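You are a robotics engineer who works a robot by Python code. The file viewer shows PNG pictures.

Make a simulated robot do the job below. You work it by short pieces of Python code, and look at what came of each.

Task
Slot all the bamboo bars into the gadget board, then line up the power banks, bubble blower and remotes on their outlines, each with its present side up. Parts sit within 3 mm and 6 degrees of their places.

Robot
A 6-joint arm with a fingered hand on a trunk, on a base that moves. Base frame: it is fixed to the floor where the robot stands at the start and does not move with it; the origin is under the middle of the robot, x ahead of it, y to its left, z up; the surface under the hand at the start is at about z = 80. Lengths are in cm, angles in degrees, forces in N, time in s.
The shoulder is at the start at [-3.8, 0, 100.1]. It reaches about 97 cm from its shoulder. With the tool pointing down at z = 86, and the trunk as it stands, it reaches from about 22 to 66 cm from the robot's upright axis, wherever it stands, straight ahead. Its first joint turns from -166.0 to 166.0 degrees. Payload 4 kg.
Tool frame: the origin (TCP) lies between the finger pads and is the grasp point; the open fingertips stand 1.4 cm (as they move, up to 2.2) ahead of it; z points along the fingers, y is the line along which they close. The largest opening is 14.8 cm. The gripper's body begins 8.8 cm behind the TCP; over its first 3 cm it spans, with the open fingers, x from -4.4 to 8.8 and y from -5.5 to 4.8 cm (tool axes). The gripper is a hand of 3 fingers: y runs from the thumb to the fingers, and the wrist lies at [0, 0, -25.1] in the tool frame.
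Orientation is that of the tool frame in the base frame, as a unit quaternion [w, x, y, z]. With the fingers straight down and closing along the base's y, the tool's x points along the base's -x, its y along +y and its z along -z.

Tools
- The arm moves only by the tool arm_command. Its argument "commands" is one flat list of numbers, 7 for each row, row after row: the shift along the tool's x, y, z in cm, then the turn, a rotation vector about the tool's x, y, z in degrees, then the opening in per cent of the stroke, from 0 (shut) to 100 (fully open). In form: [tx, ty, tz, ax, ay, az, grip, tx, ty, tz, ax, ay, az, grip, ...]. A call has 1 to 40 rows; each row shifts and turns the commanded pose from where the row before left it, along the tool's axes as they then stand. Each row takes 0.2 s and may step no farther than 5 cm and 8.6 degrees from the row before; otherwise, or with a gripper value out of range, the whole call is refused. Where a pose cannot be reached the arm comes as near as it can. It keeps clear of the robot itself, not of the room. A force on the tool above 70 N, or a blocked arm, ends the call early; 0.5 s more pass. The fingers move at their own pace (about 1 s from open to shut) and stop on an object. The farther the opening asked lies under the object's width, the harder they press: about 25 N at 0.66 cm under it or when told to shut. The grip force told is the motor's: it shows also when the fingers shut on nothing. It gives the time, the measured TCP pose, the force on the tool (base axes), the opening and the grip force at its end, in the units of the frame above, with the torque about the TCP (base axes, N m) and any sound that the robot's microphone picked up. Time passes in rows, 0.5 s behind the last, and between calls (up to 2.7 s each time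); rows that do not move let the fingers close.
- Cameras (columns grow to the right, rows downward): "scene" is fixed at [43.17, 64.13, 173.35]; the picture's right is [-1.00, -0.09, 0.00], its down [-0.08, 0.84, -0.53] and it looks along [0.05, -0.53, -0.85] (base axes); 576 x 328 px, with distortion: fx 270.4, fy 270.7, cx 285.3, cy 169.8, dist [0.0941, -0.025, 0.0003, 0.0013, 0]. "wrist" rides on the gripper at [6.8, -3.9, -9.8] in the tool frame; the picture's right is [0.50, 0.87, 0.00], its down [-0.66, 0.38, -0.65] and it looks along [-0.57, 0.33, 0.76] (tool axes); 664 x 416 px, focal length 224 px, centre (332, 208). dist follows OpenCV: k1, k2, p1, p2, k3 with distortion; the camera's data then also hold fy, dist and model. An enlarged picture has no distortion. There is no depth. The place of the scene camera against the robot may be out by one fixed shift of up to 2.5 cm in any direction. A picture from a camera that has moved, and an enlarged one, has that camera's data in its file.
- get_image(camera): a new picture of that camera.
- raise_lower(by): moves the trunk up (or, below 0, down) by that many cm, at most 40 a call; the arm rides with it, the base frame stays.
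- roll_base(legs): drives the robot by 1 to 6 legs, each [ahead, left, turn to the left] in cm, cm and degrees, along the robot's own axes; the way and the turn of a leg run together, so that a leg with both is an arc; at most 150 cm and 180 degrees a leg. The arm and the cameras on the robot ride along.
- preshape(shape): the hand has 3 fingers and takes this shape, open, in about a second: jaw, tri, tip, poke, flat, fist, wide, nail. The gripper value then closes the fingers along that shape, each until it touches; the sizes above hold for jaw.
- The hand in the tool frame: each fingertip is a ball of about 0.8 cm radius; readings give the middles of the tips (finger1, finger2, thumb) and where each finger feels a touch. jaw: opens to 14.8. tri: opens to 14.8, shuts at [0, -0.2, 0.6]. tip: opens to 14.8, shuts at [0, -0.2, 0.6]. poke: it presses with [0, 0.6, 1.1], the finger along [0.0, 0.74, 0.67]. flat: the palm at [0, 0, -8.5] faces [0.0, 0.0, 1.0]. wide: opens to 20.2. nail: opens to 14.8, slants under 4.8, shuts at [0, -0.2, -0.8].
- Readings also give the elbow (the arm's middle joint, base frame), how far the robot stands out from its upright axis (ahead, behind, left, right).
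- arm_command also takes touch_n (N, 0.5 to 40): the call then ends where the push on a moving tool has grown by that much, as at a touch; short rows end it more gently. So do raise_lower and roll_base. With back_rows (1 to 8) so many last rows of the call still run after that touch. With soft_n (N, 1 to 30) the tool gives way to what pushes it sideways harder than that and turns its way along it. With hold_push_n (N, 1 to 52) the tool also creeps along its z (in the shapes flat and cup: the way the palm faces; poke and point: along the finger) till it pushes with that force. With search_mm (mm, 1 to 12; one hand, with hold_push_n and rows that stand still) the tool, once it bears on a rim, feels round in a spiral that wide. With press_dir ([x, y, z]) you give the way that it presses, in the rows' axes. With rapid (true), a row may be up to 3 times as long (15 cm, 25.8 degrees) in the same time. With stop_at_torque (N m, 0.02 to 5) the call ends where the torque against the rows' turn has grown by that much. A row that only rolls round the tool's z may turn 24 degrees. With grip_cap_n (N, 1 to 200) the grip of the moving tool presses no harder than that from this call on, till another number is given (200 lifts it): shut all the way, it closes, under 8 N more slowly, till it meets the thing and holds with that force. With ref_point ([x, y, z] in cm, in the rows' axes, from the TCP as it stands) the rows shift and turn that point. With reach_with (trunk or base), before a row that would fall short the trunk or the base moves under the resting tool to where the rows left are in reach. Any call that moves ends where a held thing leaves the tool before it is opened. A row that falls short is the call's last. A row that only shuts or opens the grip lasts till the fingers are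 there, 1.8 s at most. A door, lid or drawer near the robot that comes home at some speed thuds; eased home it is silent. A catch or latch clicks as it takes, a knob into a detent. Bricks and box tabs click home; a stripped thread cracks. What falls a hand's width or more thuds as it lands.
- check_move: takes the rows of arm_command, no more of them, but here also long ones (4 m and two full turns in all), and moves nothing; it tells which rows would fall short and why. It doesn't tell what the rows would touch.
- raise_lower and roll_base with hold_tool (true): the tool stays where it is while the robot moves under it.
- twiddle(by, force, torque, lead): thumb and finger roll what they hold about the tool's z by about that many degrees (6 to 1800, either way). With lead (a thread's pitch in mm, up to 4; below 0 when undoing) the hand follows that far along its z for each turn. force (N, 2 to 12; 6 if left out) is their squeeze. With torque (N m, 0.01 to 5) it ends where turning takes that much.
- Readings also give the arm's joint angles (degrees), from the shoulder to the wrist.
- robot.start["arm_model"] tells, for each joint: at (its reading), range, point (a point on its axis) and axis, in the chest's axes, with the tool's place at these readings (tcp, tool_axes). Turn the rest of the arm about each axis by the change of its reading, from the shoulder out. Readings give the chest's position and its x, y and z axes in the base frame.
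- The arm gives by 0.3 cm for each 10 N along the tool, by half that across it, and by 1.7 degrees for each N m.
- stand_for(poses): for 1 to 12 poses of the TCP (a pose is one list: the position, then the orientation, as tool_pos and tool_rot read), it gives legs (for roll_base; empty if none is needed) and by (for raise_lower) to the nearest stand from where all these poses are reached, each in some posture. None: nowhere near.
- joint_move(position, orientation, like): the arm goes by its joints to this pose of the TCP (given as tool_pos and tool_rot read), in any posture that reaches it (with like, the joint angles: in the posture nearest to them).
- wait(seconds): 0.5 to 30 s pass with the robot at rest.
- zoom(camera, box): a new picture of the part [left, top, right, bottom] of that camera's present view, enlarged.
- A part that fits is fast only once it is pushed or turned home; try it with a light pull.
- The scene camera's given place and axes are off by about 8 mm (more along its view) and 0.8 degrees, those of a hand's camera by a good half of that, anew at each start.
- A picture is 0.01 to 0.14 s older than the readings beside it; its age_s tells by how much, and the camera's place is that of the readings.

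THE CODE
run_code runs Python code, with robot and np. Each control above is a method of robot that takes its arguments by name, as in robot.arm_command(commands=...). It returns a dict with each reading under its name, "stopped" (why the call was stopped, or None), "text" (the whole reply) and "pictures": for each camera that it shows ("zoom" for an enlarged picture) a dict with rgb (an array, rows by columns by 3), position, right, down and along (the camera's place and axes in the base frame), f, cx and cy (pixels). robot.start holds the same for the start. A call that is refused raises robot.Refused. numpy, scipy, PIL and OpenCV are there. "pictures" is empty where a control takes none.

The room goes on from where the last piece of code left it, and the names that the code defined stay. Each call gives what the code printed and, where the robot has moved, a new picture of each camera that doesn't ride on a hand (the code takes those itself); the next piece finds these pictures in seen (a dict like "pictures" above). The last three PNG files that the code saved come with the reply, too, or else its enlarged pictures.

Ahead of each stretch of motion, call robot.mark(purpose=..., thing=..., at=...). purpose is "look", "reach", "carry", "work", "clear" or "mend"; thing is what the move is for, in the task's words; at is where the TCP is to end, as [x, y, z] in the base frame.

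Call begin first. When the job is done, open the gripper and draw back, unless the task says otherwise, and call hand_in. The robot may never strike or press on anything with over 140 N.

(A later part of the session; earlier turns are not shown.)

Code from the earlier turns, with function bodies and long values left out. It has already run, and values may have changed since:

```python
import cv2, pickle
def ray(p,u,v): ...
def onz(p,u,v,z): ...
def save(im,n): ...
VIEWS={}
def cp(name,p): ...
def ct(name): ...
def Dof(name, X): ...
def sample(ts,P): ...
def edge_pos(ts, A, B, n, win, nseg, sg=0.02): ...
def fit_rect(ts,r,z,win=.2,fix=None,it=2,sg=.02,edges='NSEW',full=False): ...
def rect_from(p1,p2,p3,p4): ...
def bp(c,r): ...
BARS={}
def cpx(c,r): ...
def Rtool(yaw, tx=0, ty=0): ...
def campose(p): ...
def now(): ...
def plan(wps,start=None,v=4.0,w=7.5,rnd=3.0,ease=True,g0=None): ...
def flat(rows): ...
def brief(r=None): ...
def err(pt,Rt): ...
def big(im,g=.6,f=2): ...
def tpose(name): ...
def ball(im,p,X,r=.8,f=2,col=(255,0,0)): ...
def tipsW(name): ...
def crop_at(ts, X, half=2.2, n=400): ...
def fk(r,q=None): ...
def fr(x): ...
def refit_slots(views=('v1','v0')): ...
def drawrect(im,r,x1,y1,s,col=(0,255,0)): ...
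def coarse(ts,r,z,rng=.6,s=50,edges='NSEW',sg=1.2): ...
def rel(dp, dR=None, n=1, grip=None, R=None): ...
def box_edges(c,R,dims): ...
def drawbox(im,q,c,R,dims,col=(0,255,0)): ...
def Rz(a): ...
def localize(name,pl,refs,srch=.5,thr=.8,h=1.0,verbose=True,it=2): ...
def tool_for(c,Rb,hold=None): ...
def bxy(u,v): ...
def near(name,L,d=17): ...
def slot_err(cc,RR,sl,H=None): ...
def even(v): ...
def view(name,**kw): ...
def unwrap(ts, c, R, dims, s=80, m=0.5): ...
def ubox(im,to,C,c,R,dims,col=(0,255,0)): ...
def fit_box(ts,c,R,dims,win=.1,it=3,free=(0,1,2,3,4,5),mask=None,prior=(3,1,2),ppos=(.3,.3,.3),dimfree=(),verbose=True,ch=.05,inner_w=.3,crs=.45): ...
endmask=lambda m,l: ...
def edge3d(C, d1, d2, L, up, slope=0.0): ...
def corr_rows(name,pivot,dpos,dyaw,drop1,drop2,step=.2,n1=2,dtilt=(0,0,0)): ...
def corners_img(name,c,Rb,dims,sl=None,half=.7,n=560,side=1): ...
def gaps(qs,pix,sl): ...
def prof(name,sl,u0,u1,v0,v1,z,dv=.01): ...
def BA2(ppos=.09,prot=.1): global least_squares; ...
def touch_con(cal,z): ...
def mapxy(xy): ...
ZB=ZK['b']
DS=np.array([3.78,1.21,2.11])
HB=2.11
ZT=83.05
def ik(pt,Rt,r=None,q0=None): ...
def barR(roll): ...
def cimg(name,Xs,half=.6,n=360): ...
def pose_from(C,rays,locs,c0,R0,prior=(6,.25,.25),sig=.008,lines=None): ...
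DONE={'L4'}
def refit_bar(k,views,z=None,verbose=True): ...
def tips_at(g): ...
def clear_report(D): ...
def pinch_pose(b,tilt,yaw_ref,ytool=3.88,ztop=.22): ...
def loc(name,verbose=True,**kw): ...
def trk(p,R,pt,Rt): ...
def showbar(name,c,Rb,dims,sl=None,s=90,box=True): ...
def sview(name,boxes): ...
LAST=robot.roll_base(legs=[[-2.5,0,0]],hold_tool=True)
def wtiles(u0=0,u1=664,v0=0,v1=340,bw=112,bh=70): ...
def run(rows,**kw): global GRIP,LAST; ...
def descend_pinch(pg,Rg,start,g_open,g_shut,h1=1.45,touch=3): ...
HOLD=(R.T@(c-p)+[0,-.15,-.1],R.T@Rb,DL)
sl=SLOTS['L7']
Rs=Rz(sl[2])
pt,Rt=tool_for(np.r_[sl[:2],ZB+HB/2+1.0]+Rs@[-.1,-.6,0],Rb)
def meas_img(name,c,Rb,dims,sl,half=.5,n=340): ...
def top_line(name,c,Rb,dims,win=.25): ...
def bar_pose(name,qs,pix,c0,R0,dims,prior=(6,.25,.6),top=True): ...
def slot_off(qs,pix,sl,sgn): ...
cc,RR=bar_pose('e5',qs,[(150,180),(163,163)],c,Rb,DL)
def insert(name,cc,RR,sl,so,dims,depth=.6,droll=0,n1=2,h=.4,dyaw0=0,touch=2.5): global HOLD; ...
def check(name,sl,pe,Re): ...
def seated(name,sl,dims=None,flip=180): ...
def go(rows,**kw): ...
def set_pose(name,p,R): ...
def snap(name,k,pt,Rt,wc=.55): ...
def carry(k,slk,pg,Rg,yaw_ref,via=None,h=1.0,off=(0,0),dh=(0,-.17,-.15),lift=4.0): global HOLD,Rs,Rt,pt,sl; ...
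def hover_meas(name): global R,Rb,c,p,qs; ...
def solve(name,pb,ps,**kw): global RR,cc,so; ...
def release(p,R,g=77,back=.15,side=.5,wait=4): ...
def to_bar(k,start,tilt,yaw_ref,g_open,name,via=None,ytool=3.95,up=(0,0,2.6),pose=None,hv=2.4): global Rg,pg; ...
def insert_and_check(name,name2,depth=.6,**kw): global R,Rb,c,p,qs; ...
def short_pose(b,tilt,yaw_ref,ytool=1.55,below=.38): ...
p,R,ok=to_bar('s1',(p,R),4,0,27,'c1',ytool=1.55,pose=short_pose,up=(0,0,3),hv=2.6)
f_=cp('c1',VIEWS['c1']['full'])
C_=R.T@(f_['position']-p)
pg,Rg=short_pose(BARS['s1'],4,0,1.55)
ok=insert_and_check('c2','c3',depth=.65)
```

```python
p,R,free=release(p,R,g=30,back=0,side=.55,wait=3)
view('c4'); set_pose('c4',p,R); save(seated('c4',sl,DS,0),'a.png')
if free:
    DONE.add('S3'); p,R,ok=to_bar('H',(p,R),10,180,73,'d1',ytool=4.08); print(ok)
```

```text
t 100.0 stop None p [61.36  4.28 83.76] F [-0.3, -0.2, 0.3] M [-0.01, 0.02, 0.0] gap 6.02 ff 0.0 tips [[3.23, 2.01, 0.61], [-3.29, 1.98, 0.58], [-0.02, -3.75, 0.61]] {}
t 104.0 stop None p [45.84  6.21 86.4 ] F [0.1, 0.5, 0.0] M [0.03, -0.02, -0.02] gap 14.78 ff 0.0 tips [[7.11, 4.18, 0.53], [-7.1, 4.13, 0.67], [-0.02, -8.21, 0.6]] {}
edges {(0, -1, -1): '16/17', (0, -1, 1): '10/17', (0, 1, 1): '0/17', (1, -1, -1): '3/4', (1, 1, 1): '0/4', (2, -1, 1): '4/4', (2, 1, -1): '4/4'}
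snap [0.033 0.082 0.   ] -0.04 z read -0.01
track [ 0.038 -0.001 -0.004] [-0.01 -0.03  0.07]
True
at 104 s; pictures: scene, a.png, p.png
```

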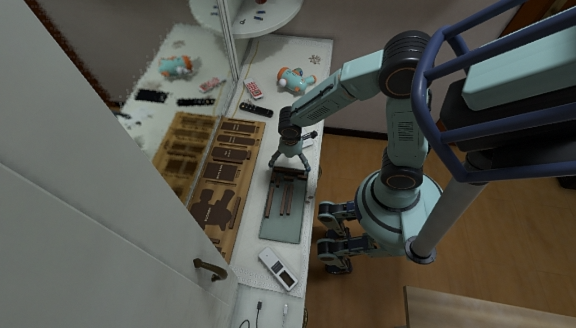

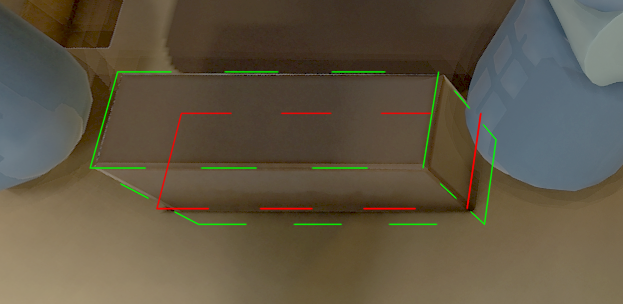

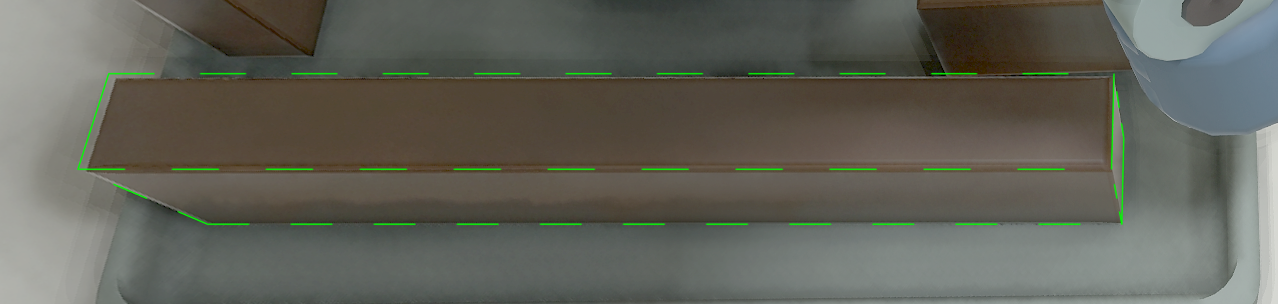

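```python
if descend_pinch(pg,Rg,(p+[0,0,.05],R),73,66):
    carry('H','L3',pg,Rg,180,dh=(.05,-.2,-.2)); hover_meas('d2')
```

```text
t 107.4 stop None p [45.81  6.31 84.04] F [0.2, -0.2, 0.3] M [-0.01, -0.01, 0.02] gap 12.91 ff 0.1 tips [[6.67, 3.77, 0.57], [-6.71, 3.79, 0.52], [0.0, -7.38, 0.57]] {'touch': [[6.02, 3.77, 0.36], [-5.98, 3.77, 0.26], None]}
t 110.7 stop None p [70.36 -3.93 85.54] F [0.5, -0.2, 0.0] M [-0.02, -0.03, -0.05] gap 13.43 ff 0.0 tips [[6.56, 3.74, 0.57], [-6.6, 3.81, 0.57], [0.0, -7.38, 0.57]] {'touch': [[6.03, 3.71, 0.38], [-6.0, 3.83, 0.3], None]}
d2 n 15 corr [ 0.019  0.19   0.027 -0.046 -0.039 -0.002] rms 0.012
track [ 0.045  0.058 -0.081] [ 0.19 -0.15  0.37]
at 111 s; pictures: scene, a.png
```

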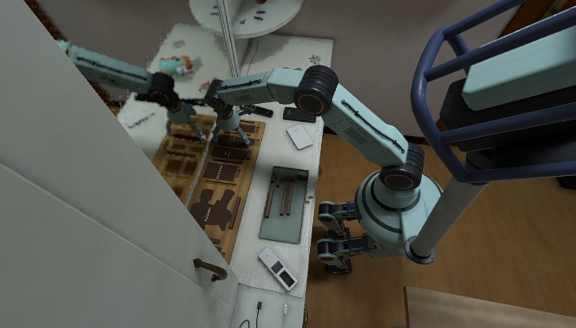

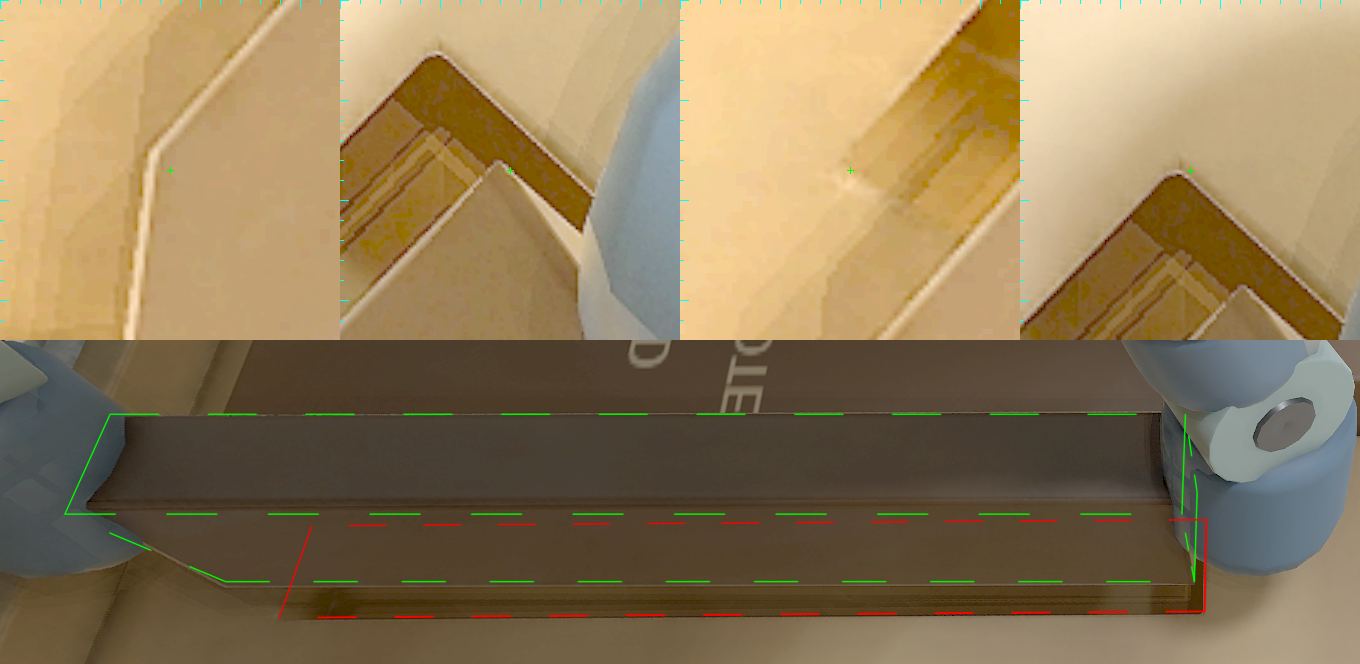

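```python
if solve('d2',[(147,153),(160,158)],[(151,172),(158,166)]):
    if insert_and_check('d2','d3'):
        p,R,free=release(p,R,wait=3); print(free)
        view('d4'); set_pose('d4',p,R); save(seated('d4',sl),'b.png')
```

```text
res 0.3 ntop 10
slot off [[0.044, -0.028], [0.016, -0.023]] in tool [0.067 4.003 1.108] foot [ 0.007 -0.012  0.891] [-4.13 -0.14  0.17]
t 112.5 stop None p [70.33 -3.98 84.24] F [0.2, -0.5, -0.3] M [0.01, 0.0, -0.02] gap 13.34 ff 0.0 tips [[6.61, 3.73, 0.59], [-6.51, 3.83, 0.42], [0.0, -7.38, 0.57]] {'touch': [[6.06, 3.87, 0.42], [-6.02, 3.77, 0.41], None]}
d3 n 14 corr [-0.011  0.159 -0.064  0.084 -0.009  0.045] rms 0.008
track [-0.071 -0.045  0.103] [-0.02 -0.02 -0.29]
foot [array([-0.018, -0.076, -0.498]), array([-4.14 , -0.152, -0.295])]
t 114.0 stop None p [70.16 -4.52 84.29] F [-0.5, 0.1, 0.1] M [0.03, 0.01, -0.04] gap 15.23 ff 0.1 tips [[7.42, 4.27, 0.45], [-7.28, 4.22, 0.41], [0.02, -8.58, 0.43]] {}
True
at 114 s; pictures: scene, a.png, b.png
```

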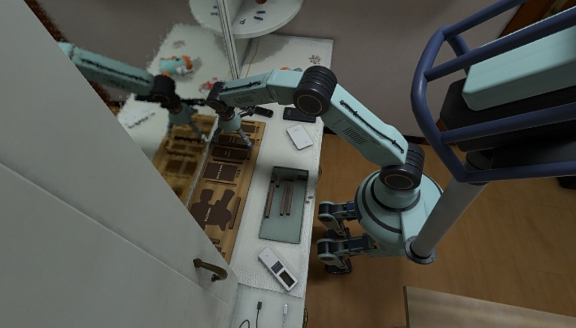

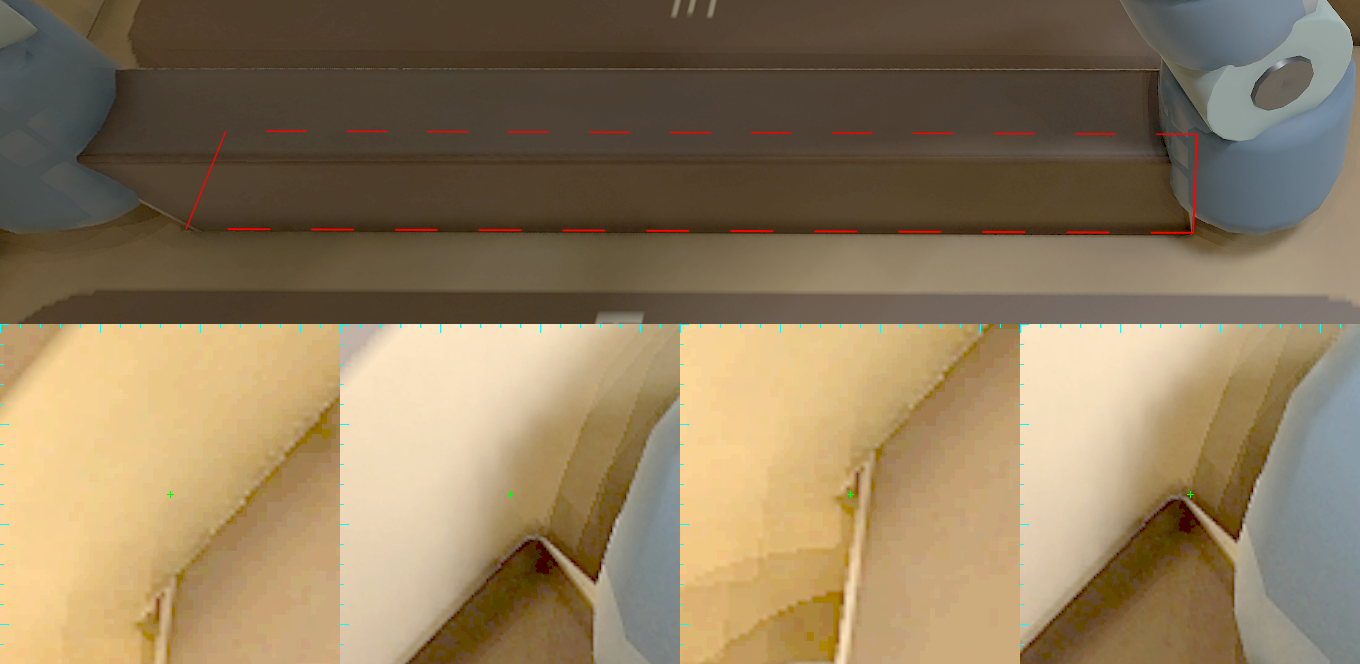

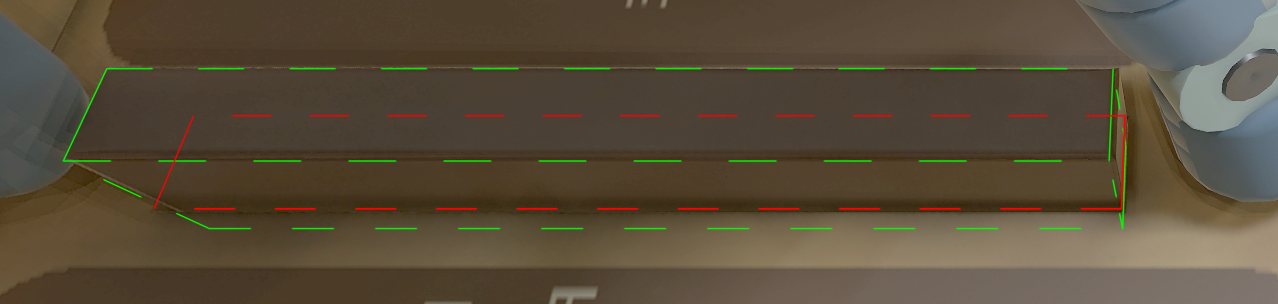

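```python
DONE.add('L3')
def side_pose(b,tilt,yaw_ref,ytool=-.45,below=.42,ty=0):
    yaw=b[2]+180*np.round((yaw_ref-b[2])/180); Rg=Rtool(yaw,tilt,ty)
    return np.array([b[0],b[1],ZT-below])-Rg@[0,ytool,.6],Rg
pgx,Rgx=side_pose(BARS['s3'],0,0)
via=[((p+pgx)/2+[0,0,5.5],Rtool(86,5),45)]
p,R,ok=to_bar('s3',(p,R),0,0,18,'i1',ytool=-.45,pose=side_pose,via=via,hv=2.4); print(ok,LAST['joint angles'])
save(big(VIEWS['i1']['full']['rgb'],.5),'b.png')
```

```text
t 120.4 stop None p [40.64 12.25 85.71] F [-0.6, 0.2, -0.4] M [0.0, 0.02, 0.0] gap 3.43 ff 0.0 tips [[1.66, 0.88, 0.33], [-1.56, 0.9, 0.33], [0.01, -2.14, 0.4]] {}
edges {(0, -1, 1): '3/5', (0, 1, -1): '4/5', (0, 1, 1): '0/5', (1, -1, 1): '4/4', (1, 1, -1): '0/4', (1, 1, 1): '0/4', (2, -1, 1): '4/4', (2, 1, -1): '2/4', (2, 1, 1): '4/4'}
snap [-0.041 -0.013  0.   ] 0.35 z read 0.01
track [-0.072 -0.041  0.006] [-0.41  0.01  0.3 ]
True [7.7, -4.8, 0.0, 138.6, 2.1, 34.9, 85.3]
at 120 s; pictures: scene, p.png, b.png
```

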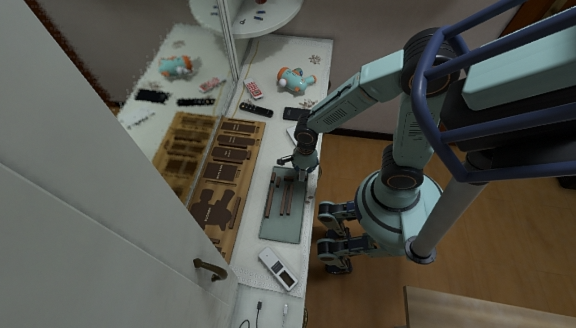

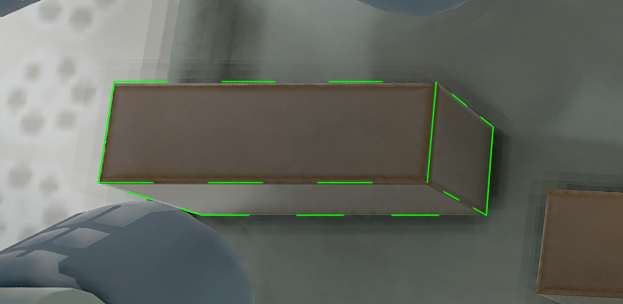

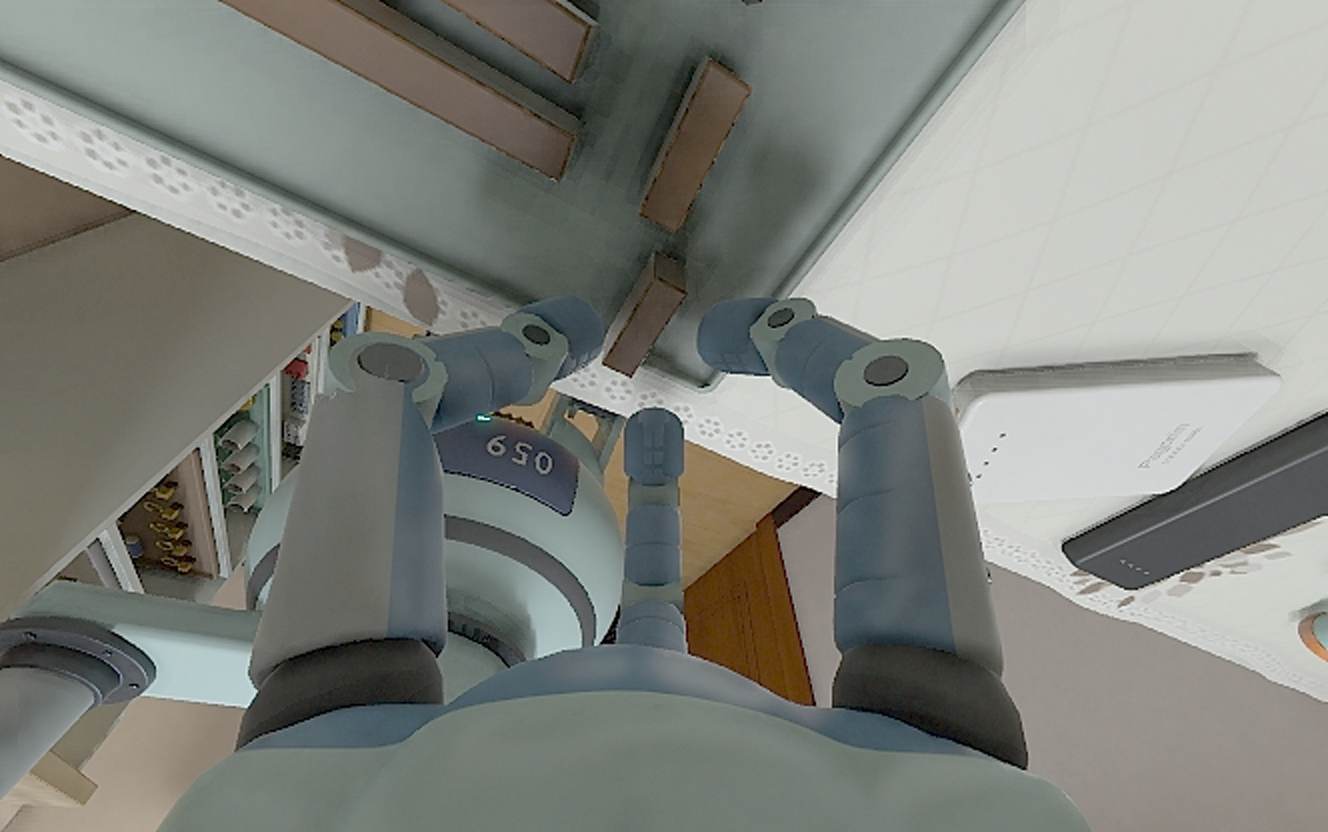

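```python
if descend_pinch(pg,Rg,(p,R),20.5,4):
    view('i2'); set_pose('i2',pg,Rg); b_=BARS['s3']; save(showbar('i2',np.r_[b_[:2],ZT-HB/2],Rz(b_[2]),DS,s=120),'b.png')
```

```text
t 123.4 stop None p [40.83 12.24 83.18] F [0.3, -0.1, -0.4] M [0.01, 0.0, 0.0] gap 1.29 ff 11.9 tips [[0.63, 0.86, 0.3], [-0.7, 0.73, 0.25], [-0.06, -1.51, 0.61]] {'touch': [[0.55, 0.34, 0.55], [-0.59, 0.23, 0.57], [0.0, -0.93, 0.59]]}
at 123 s; pictures: scene, b.png
```

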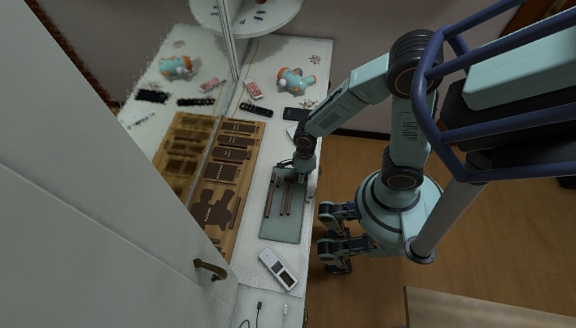

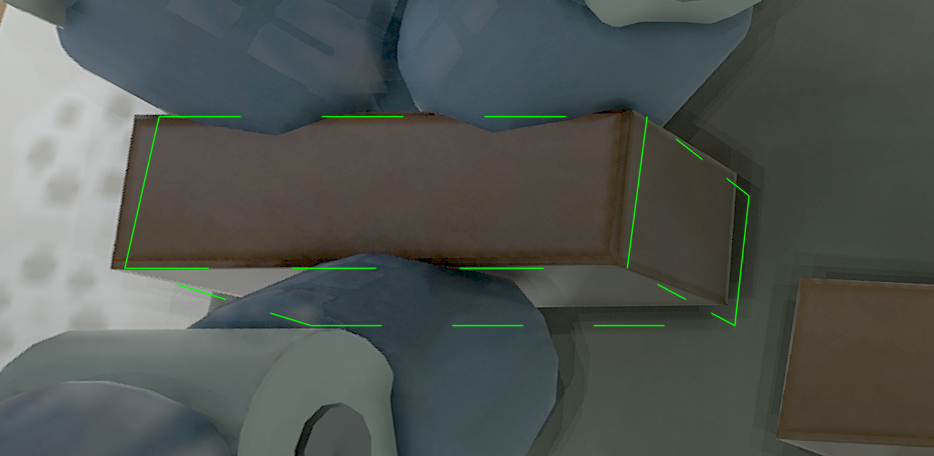

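```python
carry('s3','S1',pg,Rg,90,dh=(-.1,.12,-.1),lift=4.2)
p,R=loc('i3'); trk(p,R,pt,Rt); c=p+R@HOLD[0]; Rb=R@HOLD[1]
SG=[(-1,1,1),(-1,-1,1),(1,-1,1),(1,1,-1),(1,-1,-1)]
def side_img(name,c,Rb,sl,n=272,half=.45):
    Rs=Rz(sl[2]); sgn=np.sign(Rb[:,0]@Rs[:,0])
    im,qs=cimg(name,[c+Rb@(DS/2*np.array(s_)) for s_ in SG],half,n)
    for i in range(len(qs)):
        for t in range(0,n,20):
            L=8 if t%100==0 else 3; cv2.line(im,(i*n+t,0),(i*n+t,L),(0,255,255),1); cv2.line(im,(i*n,t),(i*n+L,t),(0,255,255),1)
    b=showbar(name,c,Rb,DS,sl,s=150); W=max(im.shape[1],b.shape[1]); save(np.vstack([np.pad(x,((0,0),(0,W-x.shape[1]),(0,0))) for x in(im,b)]),'a.png'); return qs
qs=side_img('i3',c,Rb,sl)
```

```text
t 127.6 stop None p [62.12 -9.86 84.85] F [-0.1, 0.4, -0.2] M [0.01, 0.0, 0.0] gap 1.34 ff 12.0 tips [[0.63, 0.86, 0.3], [-0.71, 0.79, 0.34], [-0.06, -1.51, 0.61]] {'touch': [[0.44, 0.36, 0.41], [-0.45, 0.38, 0.48], [0.02, -1.02, 0.64]]}
i3 n 5 corr [-0.111  0.024 -0.031 -0.054  0.051  0.04 ] rms 0.005
track [-0.025 -0.175 -0.217] [ 0.29  0.31 -0.16]
at 128 s; pictures: scene, a.png
```

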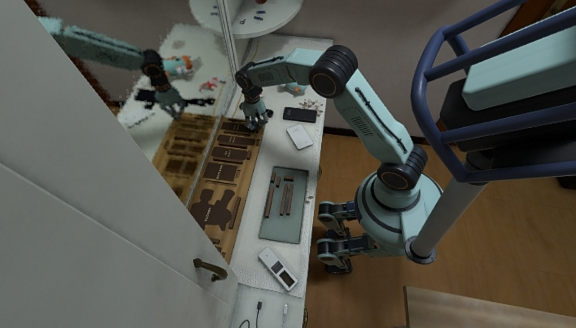

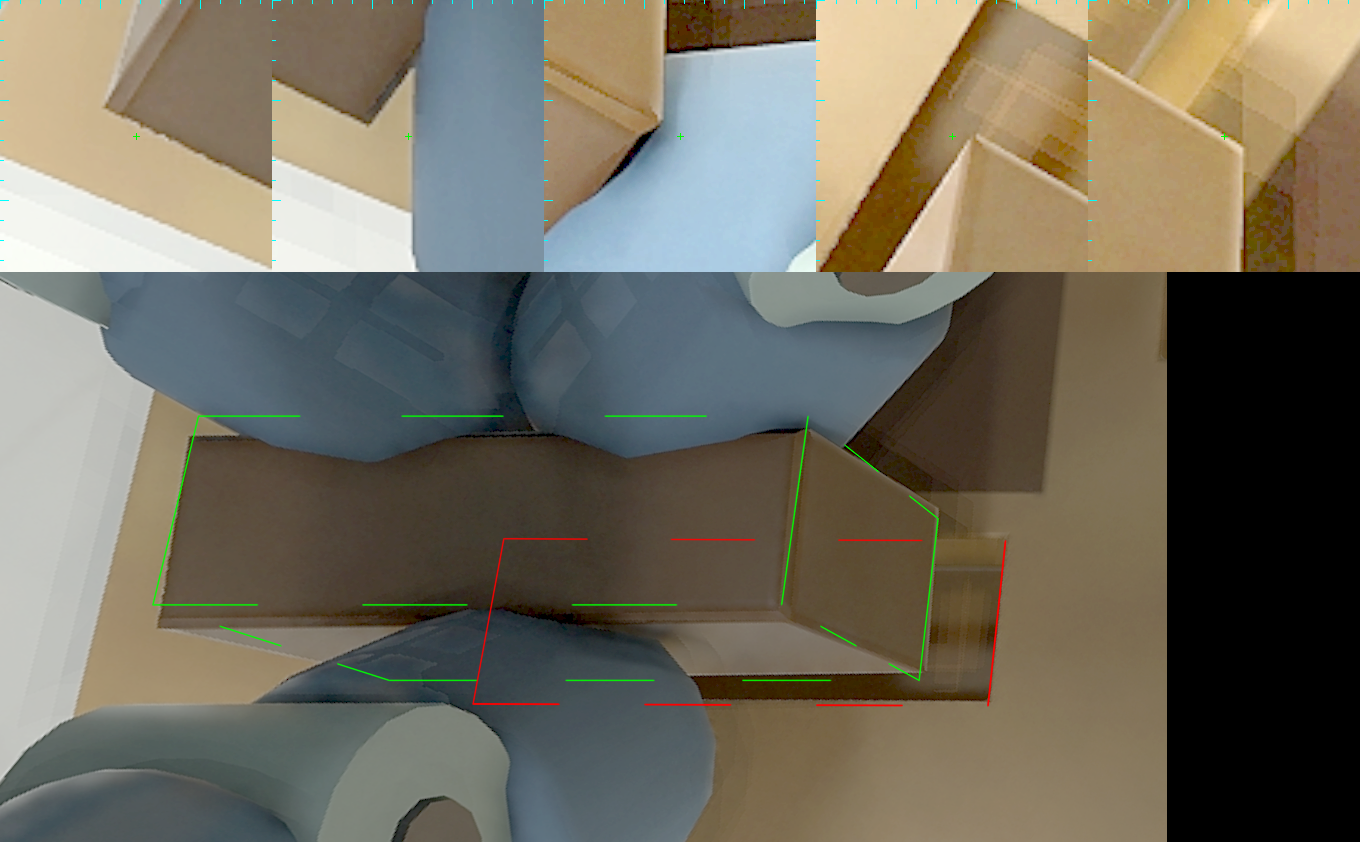

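```python
def side_solve(name,pix):
    global cc,RR
    hh=DS/2-.015; rays=[ray(q,u+.5,v+.5) for q,(u,v) in zip(qs,pix)]
    cc,RR=pose_from(ct(name)[0]['position'],rays,[hh*np.array(s_) for s_ in SG],c,Rb,prior=(8,2,2),sig=.012)
    e,ro=slot_err(cc,RR,sl,HB); print('in tool',(R.T@(cc-p)).round(3),'foot',e.round(3),ro.round(2))
    sgn=np.sign(Rb[:,0]@Rs[:,0])
    im,q2=cimg(name,[np.r_[sl[:2],ZB]+sgn*(Rs@[sl[3]/2,v,0]) for v in(.65,-.65)],.4,300)
    b=showbar(name,cc,RR,DS,sl,s=110); W=max(im.shape[1],b.shape[1]); save(np.vstack([np.pad(x,((0,0),(0,W-x.shape[1]),(0,0))) for x in(im,b)]),'a.png'); return q2
q2=side_solve('i3',[(104,106),(99,124),(115,126),(159,134),(156,146)])
```

```text
res 0.5
in tool [ 1.000e-03 -4.010e-01  1.006e+00] foot [-0.062  0.02   0.917] [-3.8  -0.44 -0.89]
at 128 s; pictures: a.png
```

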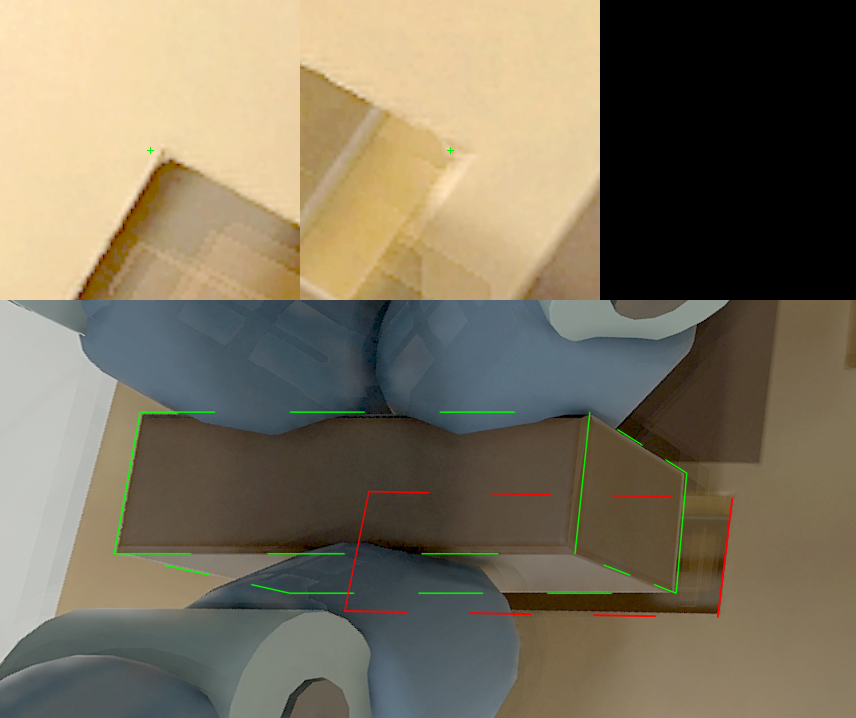

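```python
def slot_off2(q2,pix):
    sgn=np.sign(Rb[:,0]@Rs[:,0])
    return np.array([(Rs.T@(onz(q,u+.5,v+.5,ZB)-np.r_[sl[:2],ZB]))[:2]-sgn*np.array([sl[3]/2,w_]) for q,(u,v),w_ in zip(q2,pix,(.65,-.65))])
so=slot_off2(q2,[(164,153),(155,152)]); print(so)
ok=insert_and_check('i3','i4',depth=.55,droll=3.5); print(ok)
```

```text
[[ 0.01046191 -0.03854136]
 [ 0.00140782 -0.01652665]]
t 129.3 stop None p [62.29 -9.67 83.38] F [-0.2, 1.1, 0.6] M [0.03, 0.02, -0.01] gap 1.22 ff 11.9 tips [[0.63, 0.86, 0.3], [-0.65, 0.66, 0.27], [-0.06, -1.51, 0.61]] {'touch': [[0.39, 0.41, 0.37], [-0.43, 0.38, 0.56], [-0.04, -1.0, 0.63]]}
i4 n 5 corr [-0.14  -0.077 -0.016 -0.089  0.016  0.012] rms 0.007
track [-0.033 -0.003  0.043] [-0.24 -0.48  0.09]
foot [array([-0.007, -0.013, -0.511]), array([-0.794,  0.2  ,  0.093])]
True
at 129 s; pictures: scene, a.png
```

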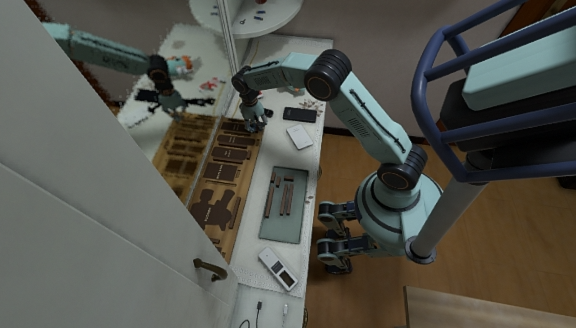

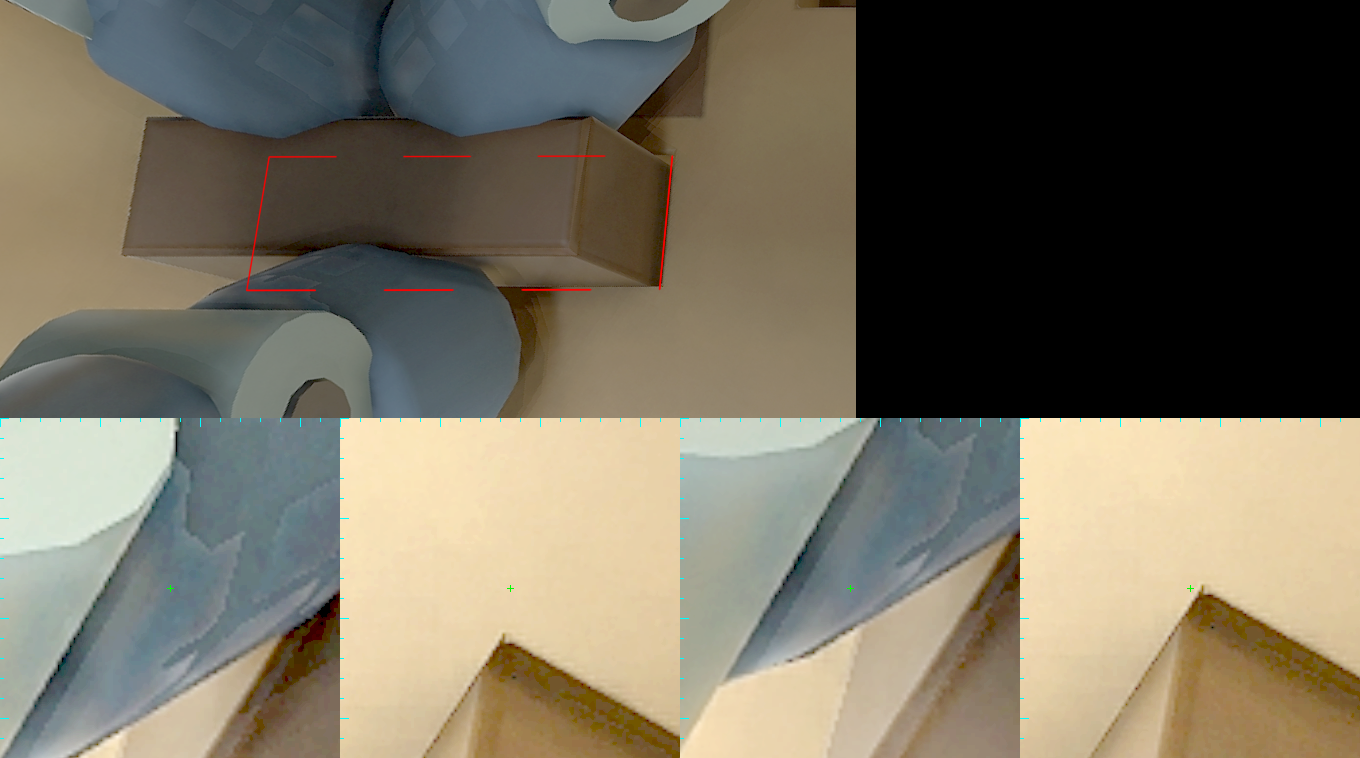

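```python
p,R,free=release(p,R,g=21,back=0,side=0,wait=2)
view('i5'); set_pose('i5',p,R); save(seated('i5',sl,DS,0),'a.png')
if free:
    DONE.add('S1'); p,R,ok=to_bar('C',(p,R),10,90,73,'j1'); print(ok)
```

```text
t 131.6 stop None p [62.31 -9.71 83.46] F [1.0, 1.5, 2.8] M [0.13, -0.09, 0.01] gap 4.32 ff 0.1 tips [[2.79, 1.64, 0.7], [-2.74, 1.56, 0.61], [-0.05, -2.83, 0.57]] {'touch': [[2.49, 1.96, 1.57], None, None]}
at 132 s; pictures: scene, a.png
```

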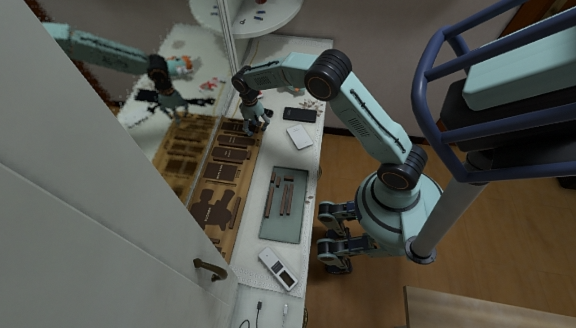

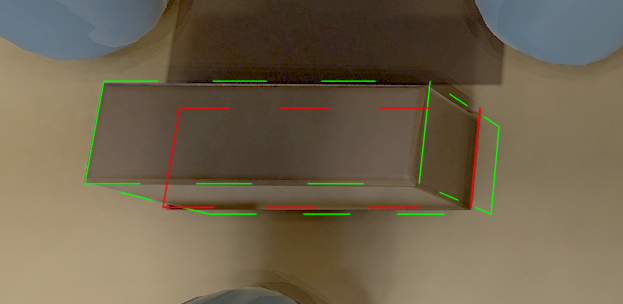

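```python
DONE.add('S1'); p,R,ok=to_bar('C',(p,R),10,90,73,'j1'); print(ok)
if ok and descend_pinch(pg,Rg,(p,R),73,66):
    carry('C','L5',pg,Rg,180,dh=(.05,-.2,-.2)); hover_meas('j2')
```

```text
t 135.1 stop None p [43.2  23.14 86.46] F [-1.0, 0.0, -0.6] M [-0.03, 0.01, 0.01] gap 14.79 ff 0.1 tips [[7.14, 4.0, 0.69], [-7.0, 4.02, 0.59], [0.0, -8.18, 0.6]] {}
edges {(0, -1, 1): '14/17', (0, 1, -1): '15/17', (0, 1, 1): '9/17', (1, -1, 1): '4/4', (1, 1, -1): '3/4', (2, -1, 1): '4/4', (2, 1, -1): '4/4'}
snap [0.096 0.01  0.   ] 0.02 z read 0.06
track [0.11  0.008 0.028] [-0.03  0.02 -0.12]
True
t 138.5 stop None p [43.09 23.04 83.94] F [0.2, -0.6, 0.0] M [-0.02, 0.05, 0.0] gap 12.98 ff 0.0 tips [[6.7, 3.58, 0.51], [-6.62, 3.69, 0.46], [-0.05, -7.41, 0.63]] {'touch': [[6.04, 3.72, 0.35], [-5.99, 3.65, 0.47], None]}
t 143.0 stop None p [71.52 14.41 85.54] F [0.5, -0.1, -0.4] M [-0.04, -0.02, 0.03] gap 13.43 ff 0.0 tips [[6.55, 3.79, 0.55], [-6.54, 3.91, 0.59], [0.02, -7.55, 0.64]] {'touch': [[5.91, 3.78, 0.43], [-6.09, 3.81, 0.35], None]}
j2 n 19 corr [ 0.088  0.1    0.015  0.061 -0.019  0.03 ] rms 0.009
track [ 0.061  0.057 -0.07 ] [ 0.24  0.19 -0.04]
at 143 s; pictures: scene, p.png, a.png
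```

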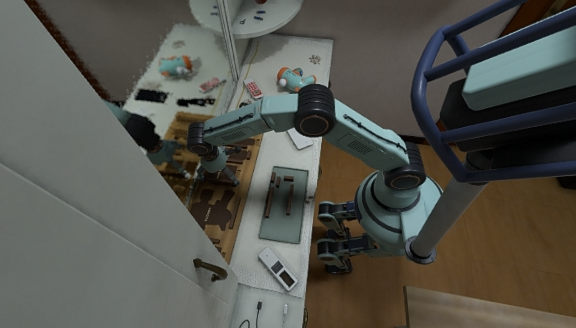

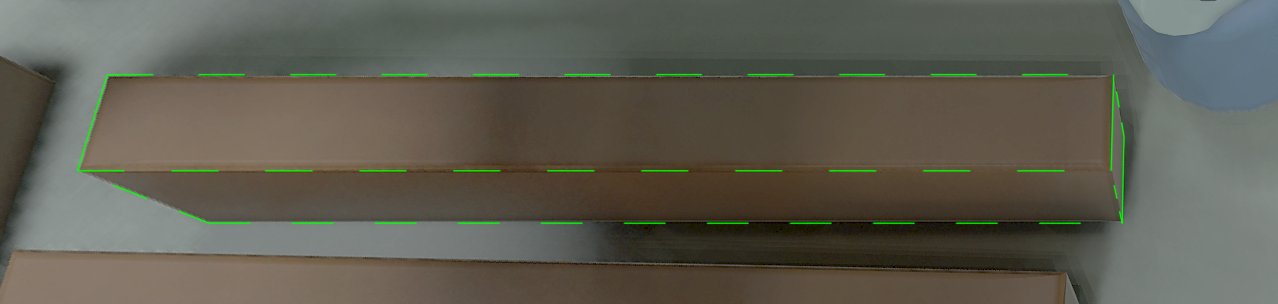

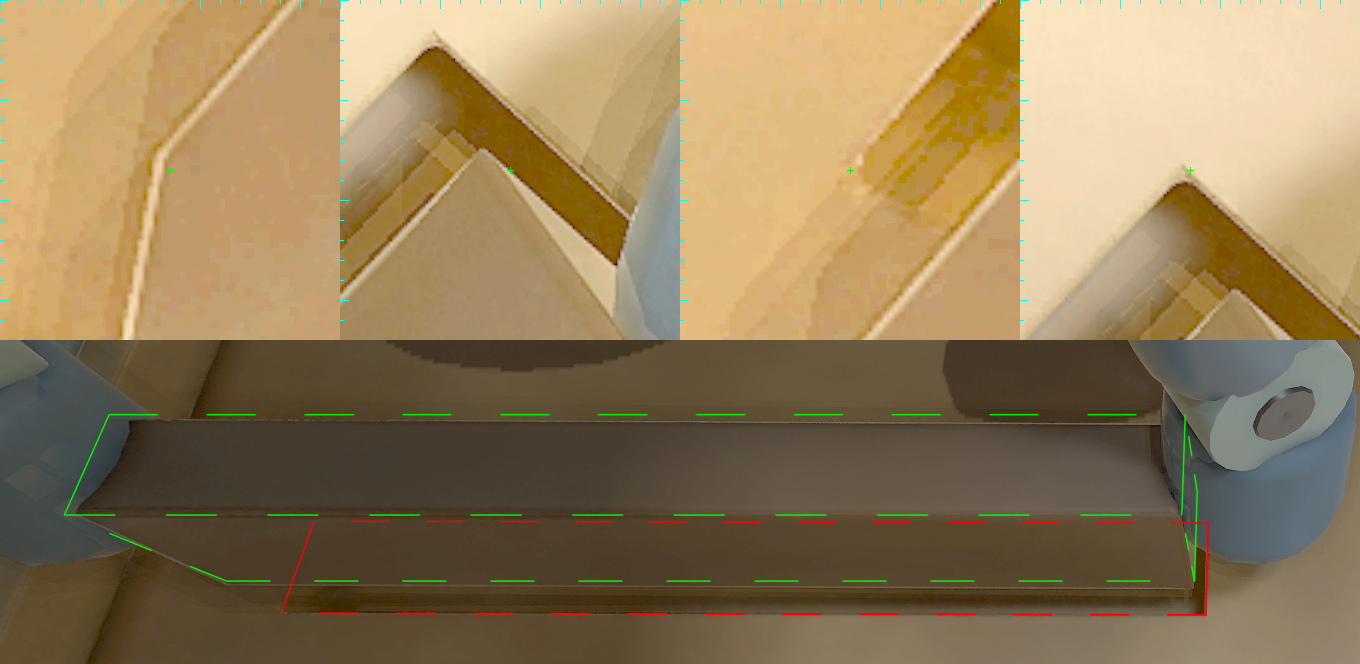

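```python
def finish(name,slk,flip=180,dims=None,depth=.6,rel_kw={},**kw):
    global p,R
    if not insert_and_check(name,name+'x',depth=depth,**kw): print('NOT IN'); return False
    import shutil; shutil.copy('a.png','k.png')
    p,R,free=release(p,R,**{'wait':3,**rel_kw})
    view(name+'y'); set_pose(name+'y',p,R); save(seated(name+'y',sl,dims,flip),'k.png')
    if free: DONE.add(slk)
    return free
if solve('j2',[(152,154),(143,146)],[(172,176),(166,174)]) and finish('j2','L5'):
    p,R,ok=to_bar('A',(p,R),10,90,73,'k1'); print(ok)
    if ok and descend_pinch(pg,Rg,(p,R),73,66):
        carry('A','L2',pg,Rg,180,dh=(.05,-.2,-.2)); hover_meas('k2')
```

```text
res 0.4 ntop 10
slot off [[0.018, 0.029], [0.017, 0.012]] in tool [0.062 3.793 1.102] foot [ 0.038 -0.026  0.921] [-0.82  0.2   0.13]
>> ["stopped in row 6: the force on the tool changed by as much as was asked; the commanded pose now lies on the row's line, as far along as the tool got"]
t 144.6 stop stopped in row 6: the force on the tool changed by as much as was asked; the commanded pose now lies on the row's line, as far along as the tool got p [71.56 14.5  84.72] F [-0.4, -0.5, -0.3] M [-0.01, 0.02, 0.01] gap 13.37 ff 0.1 tips [[6.5, 3.78, 0.63], [-6.51, 3.64, 0.55], [0.02, -7.55, 0.64]] {'touch': [[6.05, 3.81, 0.36], [-5.99, 3.67, 0.48], None]}
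j2x n 19 corr [ 0.073  0.09  -0.057 -0.022  0.028  0.049] rms 0.007
track [0.042 0.022 0.626] [ 0.02 -0.06  0.1 ]
foot [array([0.054, 0.046, 0.027]), array([-0.801,  0.143,  0.101])]
NOT IN
at 145 s; pictures: scene, a.png
```

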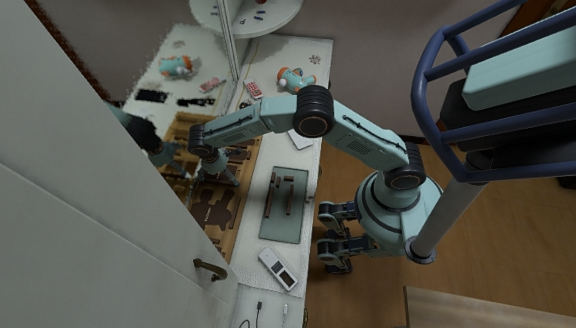

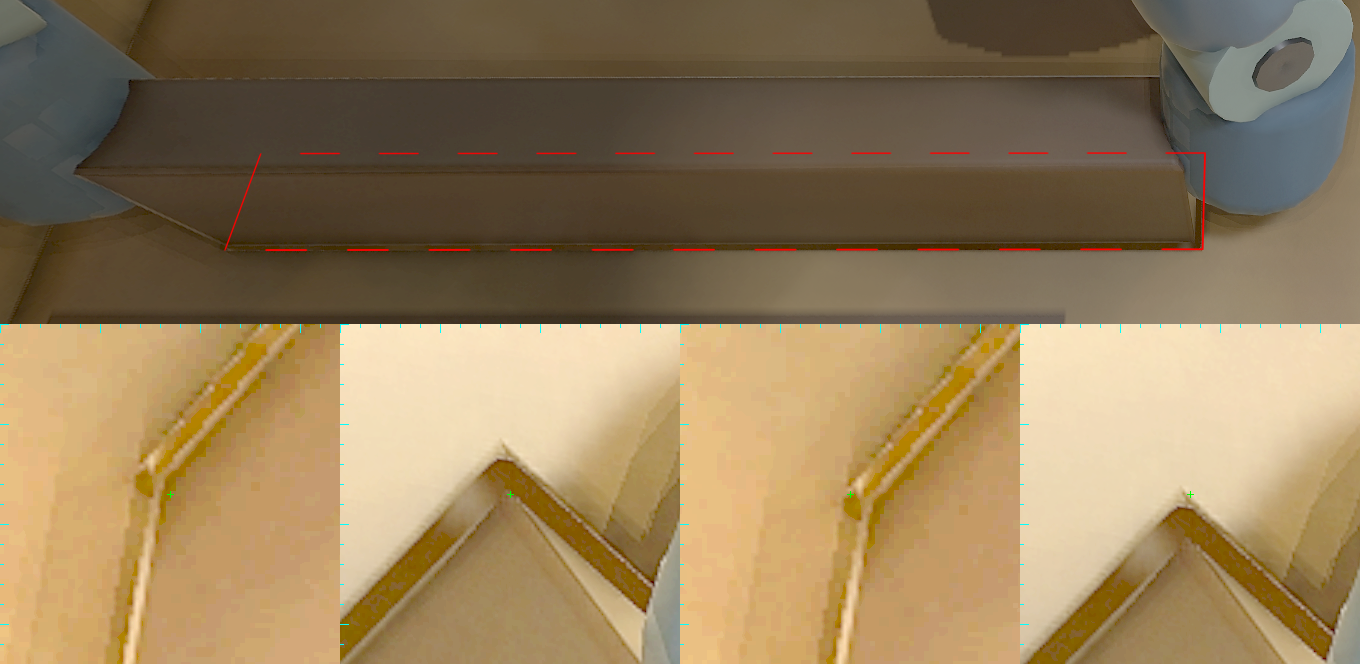

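```python
def nudge(name,d,name2,dyaw=0,depth=.62):
    global p,R,c,Rb,qs
    h=slot_err(c,Rb,sl,HB)[0][2]
    rows,pe,Re=corr_rows(name,c,Rs@[d[0],d[1],0],dyaw,-.05,depth+.05+h,n1=1); run(rows,touch_n=2.5); brief()
    p,R,c,Rb,qs=check(name2,sl,pe,Re); return slot_err(c,Rb,sl,HB)[0][2]<-.35
def letgo(name,slk,flip=180,dims=None,**kw):
    global p,R
    p,R,free=release(p,R,**{'wait':3,**kw}); view(name); set_pose(name,p,R); save(seated(name,sl,dims,flip),'k.png')
    if free: DONE.add(slk)
    return free
if nudge('j2x',(-.05,-.04),'j3') and letgo('j4','L5'):
    p,R,ok=to_bar('A',(p,R),10,90,73,'k1'); print(ok)
    if ok and descend_pinch(pg,Rg,(p,R),73,66):
        carry('A','L2',pg,Rg,180,dh=(.05,-.2,-.2)); hover_meas('k2')
```

```text
t 146.0 stop None p [71.43 14.46 84.02] F [0.5, 0.2, -0.2] M [0.04, -0.02, 0.0] gap 13.38 ff 0.0 tips [[6.49, 3.69, 0.55], [-6.55, 3.77, 0.58], [0.02, -7.55, 0.64]] {'touch': [[5.98, 3.84, 0.39], [-6.07, 3.82, 0.43], None]}
j3 n 18 corr [ 0.104  0.081  0.042 -0.075  0.023  0.047] rms 0.007
track [-0.05  -0.029  0.042] [-0.01  0.03 -0.04]
foot [array([-0.044, -0.027, -0.578]), array([-0.813,  0.173,  0.064])]
t 147.4 stop None p [71.3  14.   84.11] F [0.1, -0.4, 0.4] M [-0.01, -0.03, -0.03] gap 14.86 ff 0.0 tips [[7.23, 4.27, 0.48], [-7.04, 4.3, 0.5], [0.08, -8.47, 0.37]] {}
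t 151.5 stop None p [48.14 24.58 86.21] F [-1.0, -0.6, -0.5] M [-0.03, 0.01, -0.03] gap 14.68 ff 0.0 tips [[7.1, 4.11, 0.55], [-7.14, 4.11, 0.48], [-0.01, -8.21, 0.56]] {}
edges {(0, -1, 1): '17/17', (0, 1, -1): '15/17', (0, 1, 1): '12/17', (1, -1, 1): '4/4', (1, 1, -1): '3/4', (2, -1, 1): '4/4', (2, 1, -1): '4/4'}
snap [ 0.059 -0.051  0.   ] 0.31 z read -0.15
track [ 0.006 -0.063 -0.067] [-0.01 -0.25  0.59]
True
t 154.6 stop None p [48.25 24.5  84.02] F [-0.4, 0.3, 0.1] M [-0.02, 0.04, -0.01] gap 12.9 ff 0.1 tips [[6.66, 3.46, 0.45], [-6.59, 3.58, 0.54], [-0.05, -7.35, 0.67]] {'touch': [[5.99, 3.5, 0.42], [-5.99, 3.53, 0.38], None]}
t 159.0 stop None p [ 69.51 -10.49  85.78] F [0.4, 0.1, -0.2] M [-0.01, -0.02, 0.01] gap 13.39 ff 0.1 tips [[6.62, 3.79, 0.62], [-6.48, 3.69, 0.58], [0.02, -7.55, 0.65]] {'touch': [[5.94, 3.83, 0.38], [-6.0, 3.73, 0.39], None]}
k2 n 8 corr [ 0.007  0.042 -0.072 -0.072  0.183  0.099] rms 0.014
track [-0.4   -0.165  0.053] [ 0.06  0.57 -0.59]
at 159 s; pictures: scene, k.png, p.png, a.png
```

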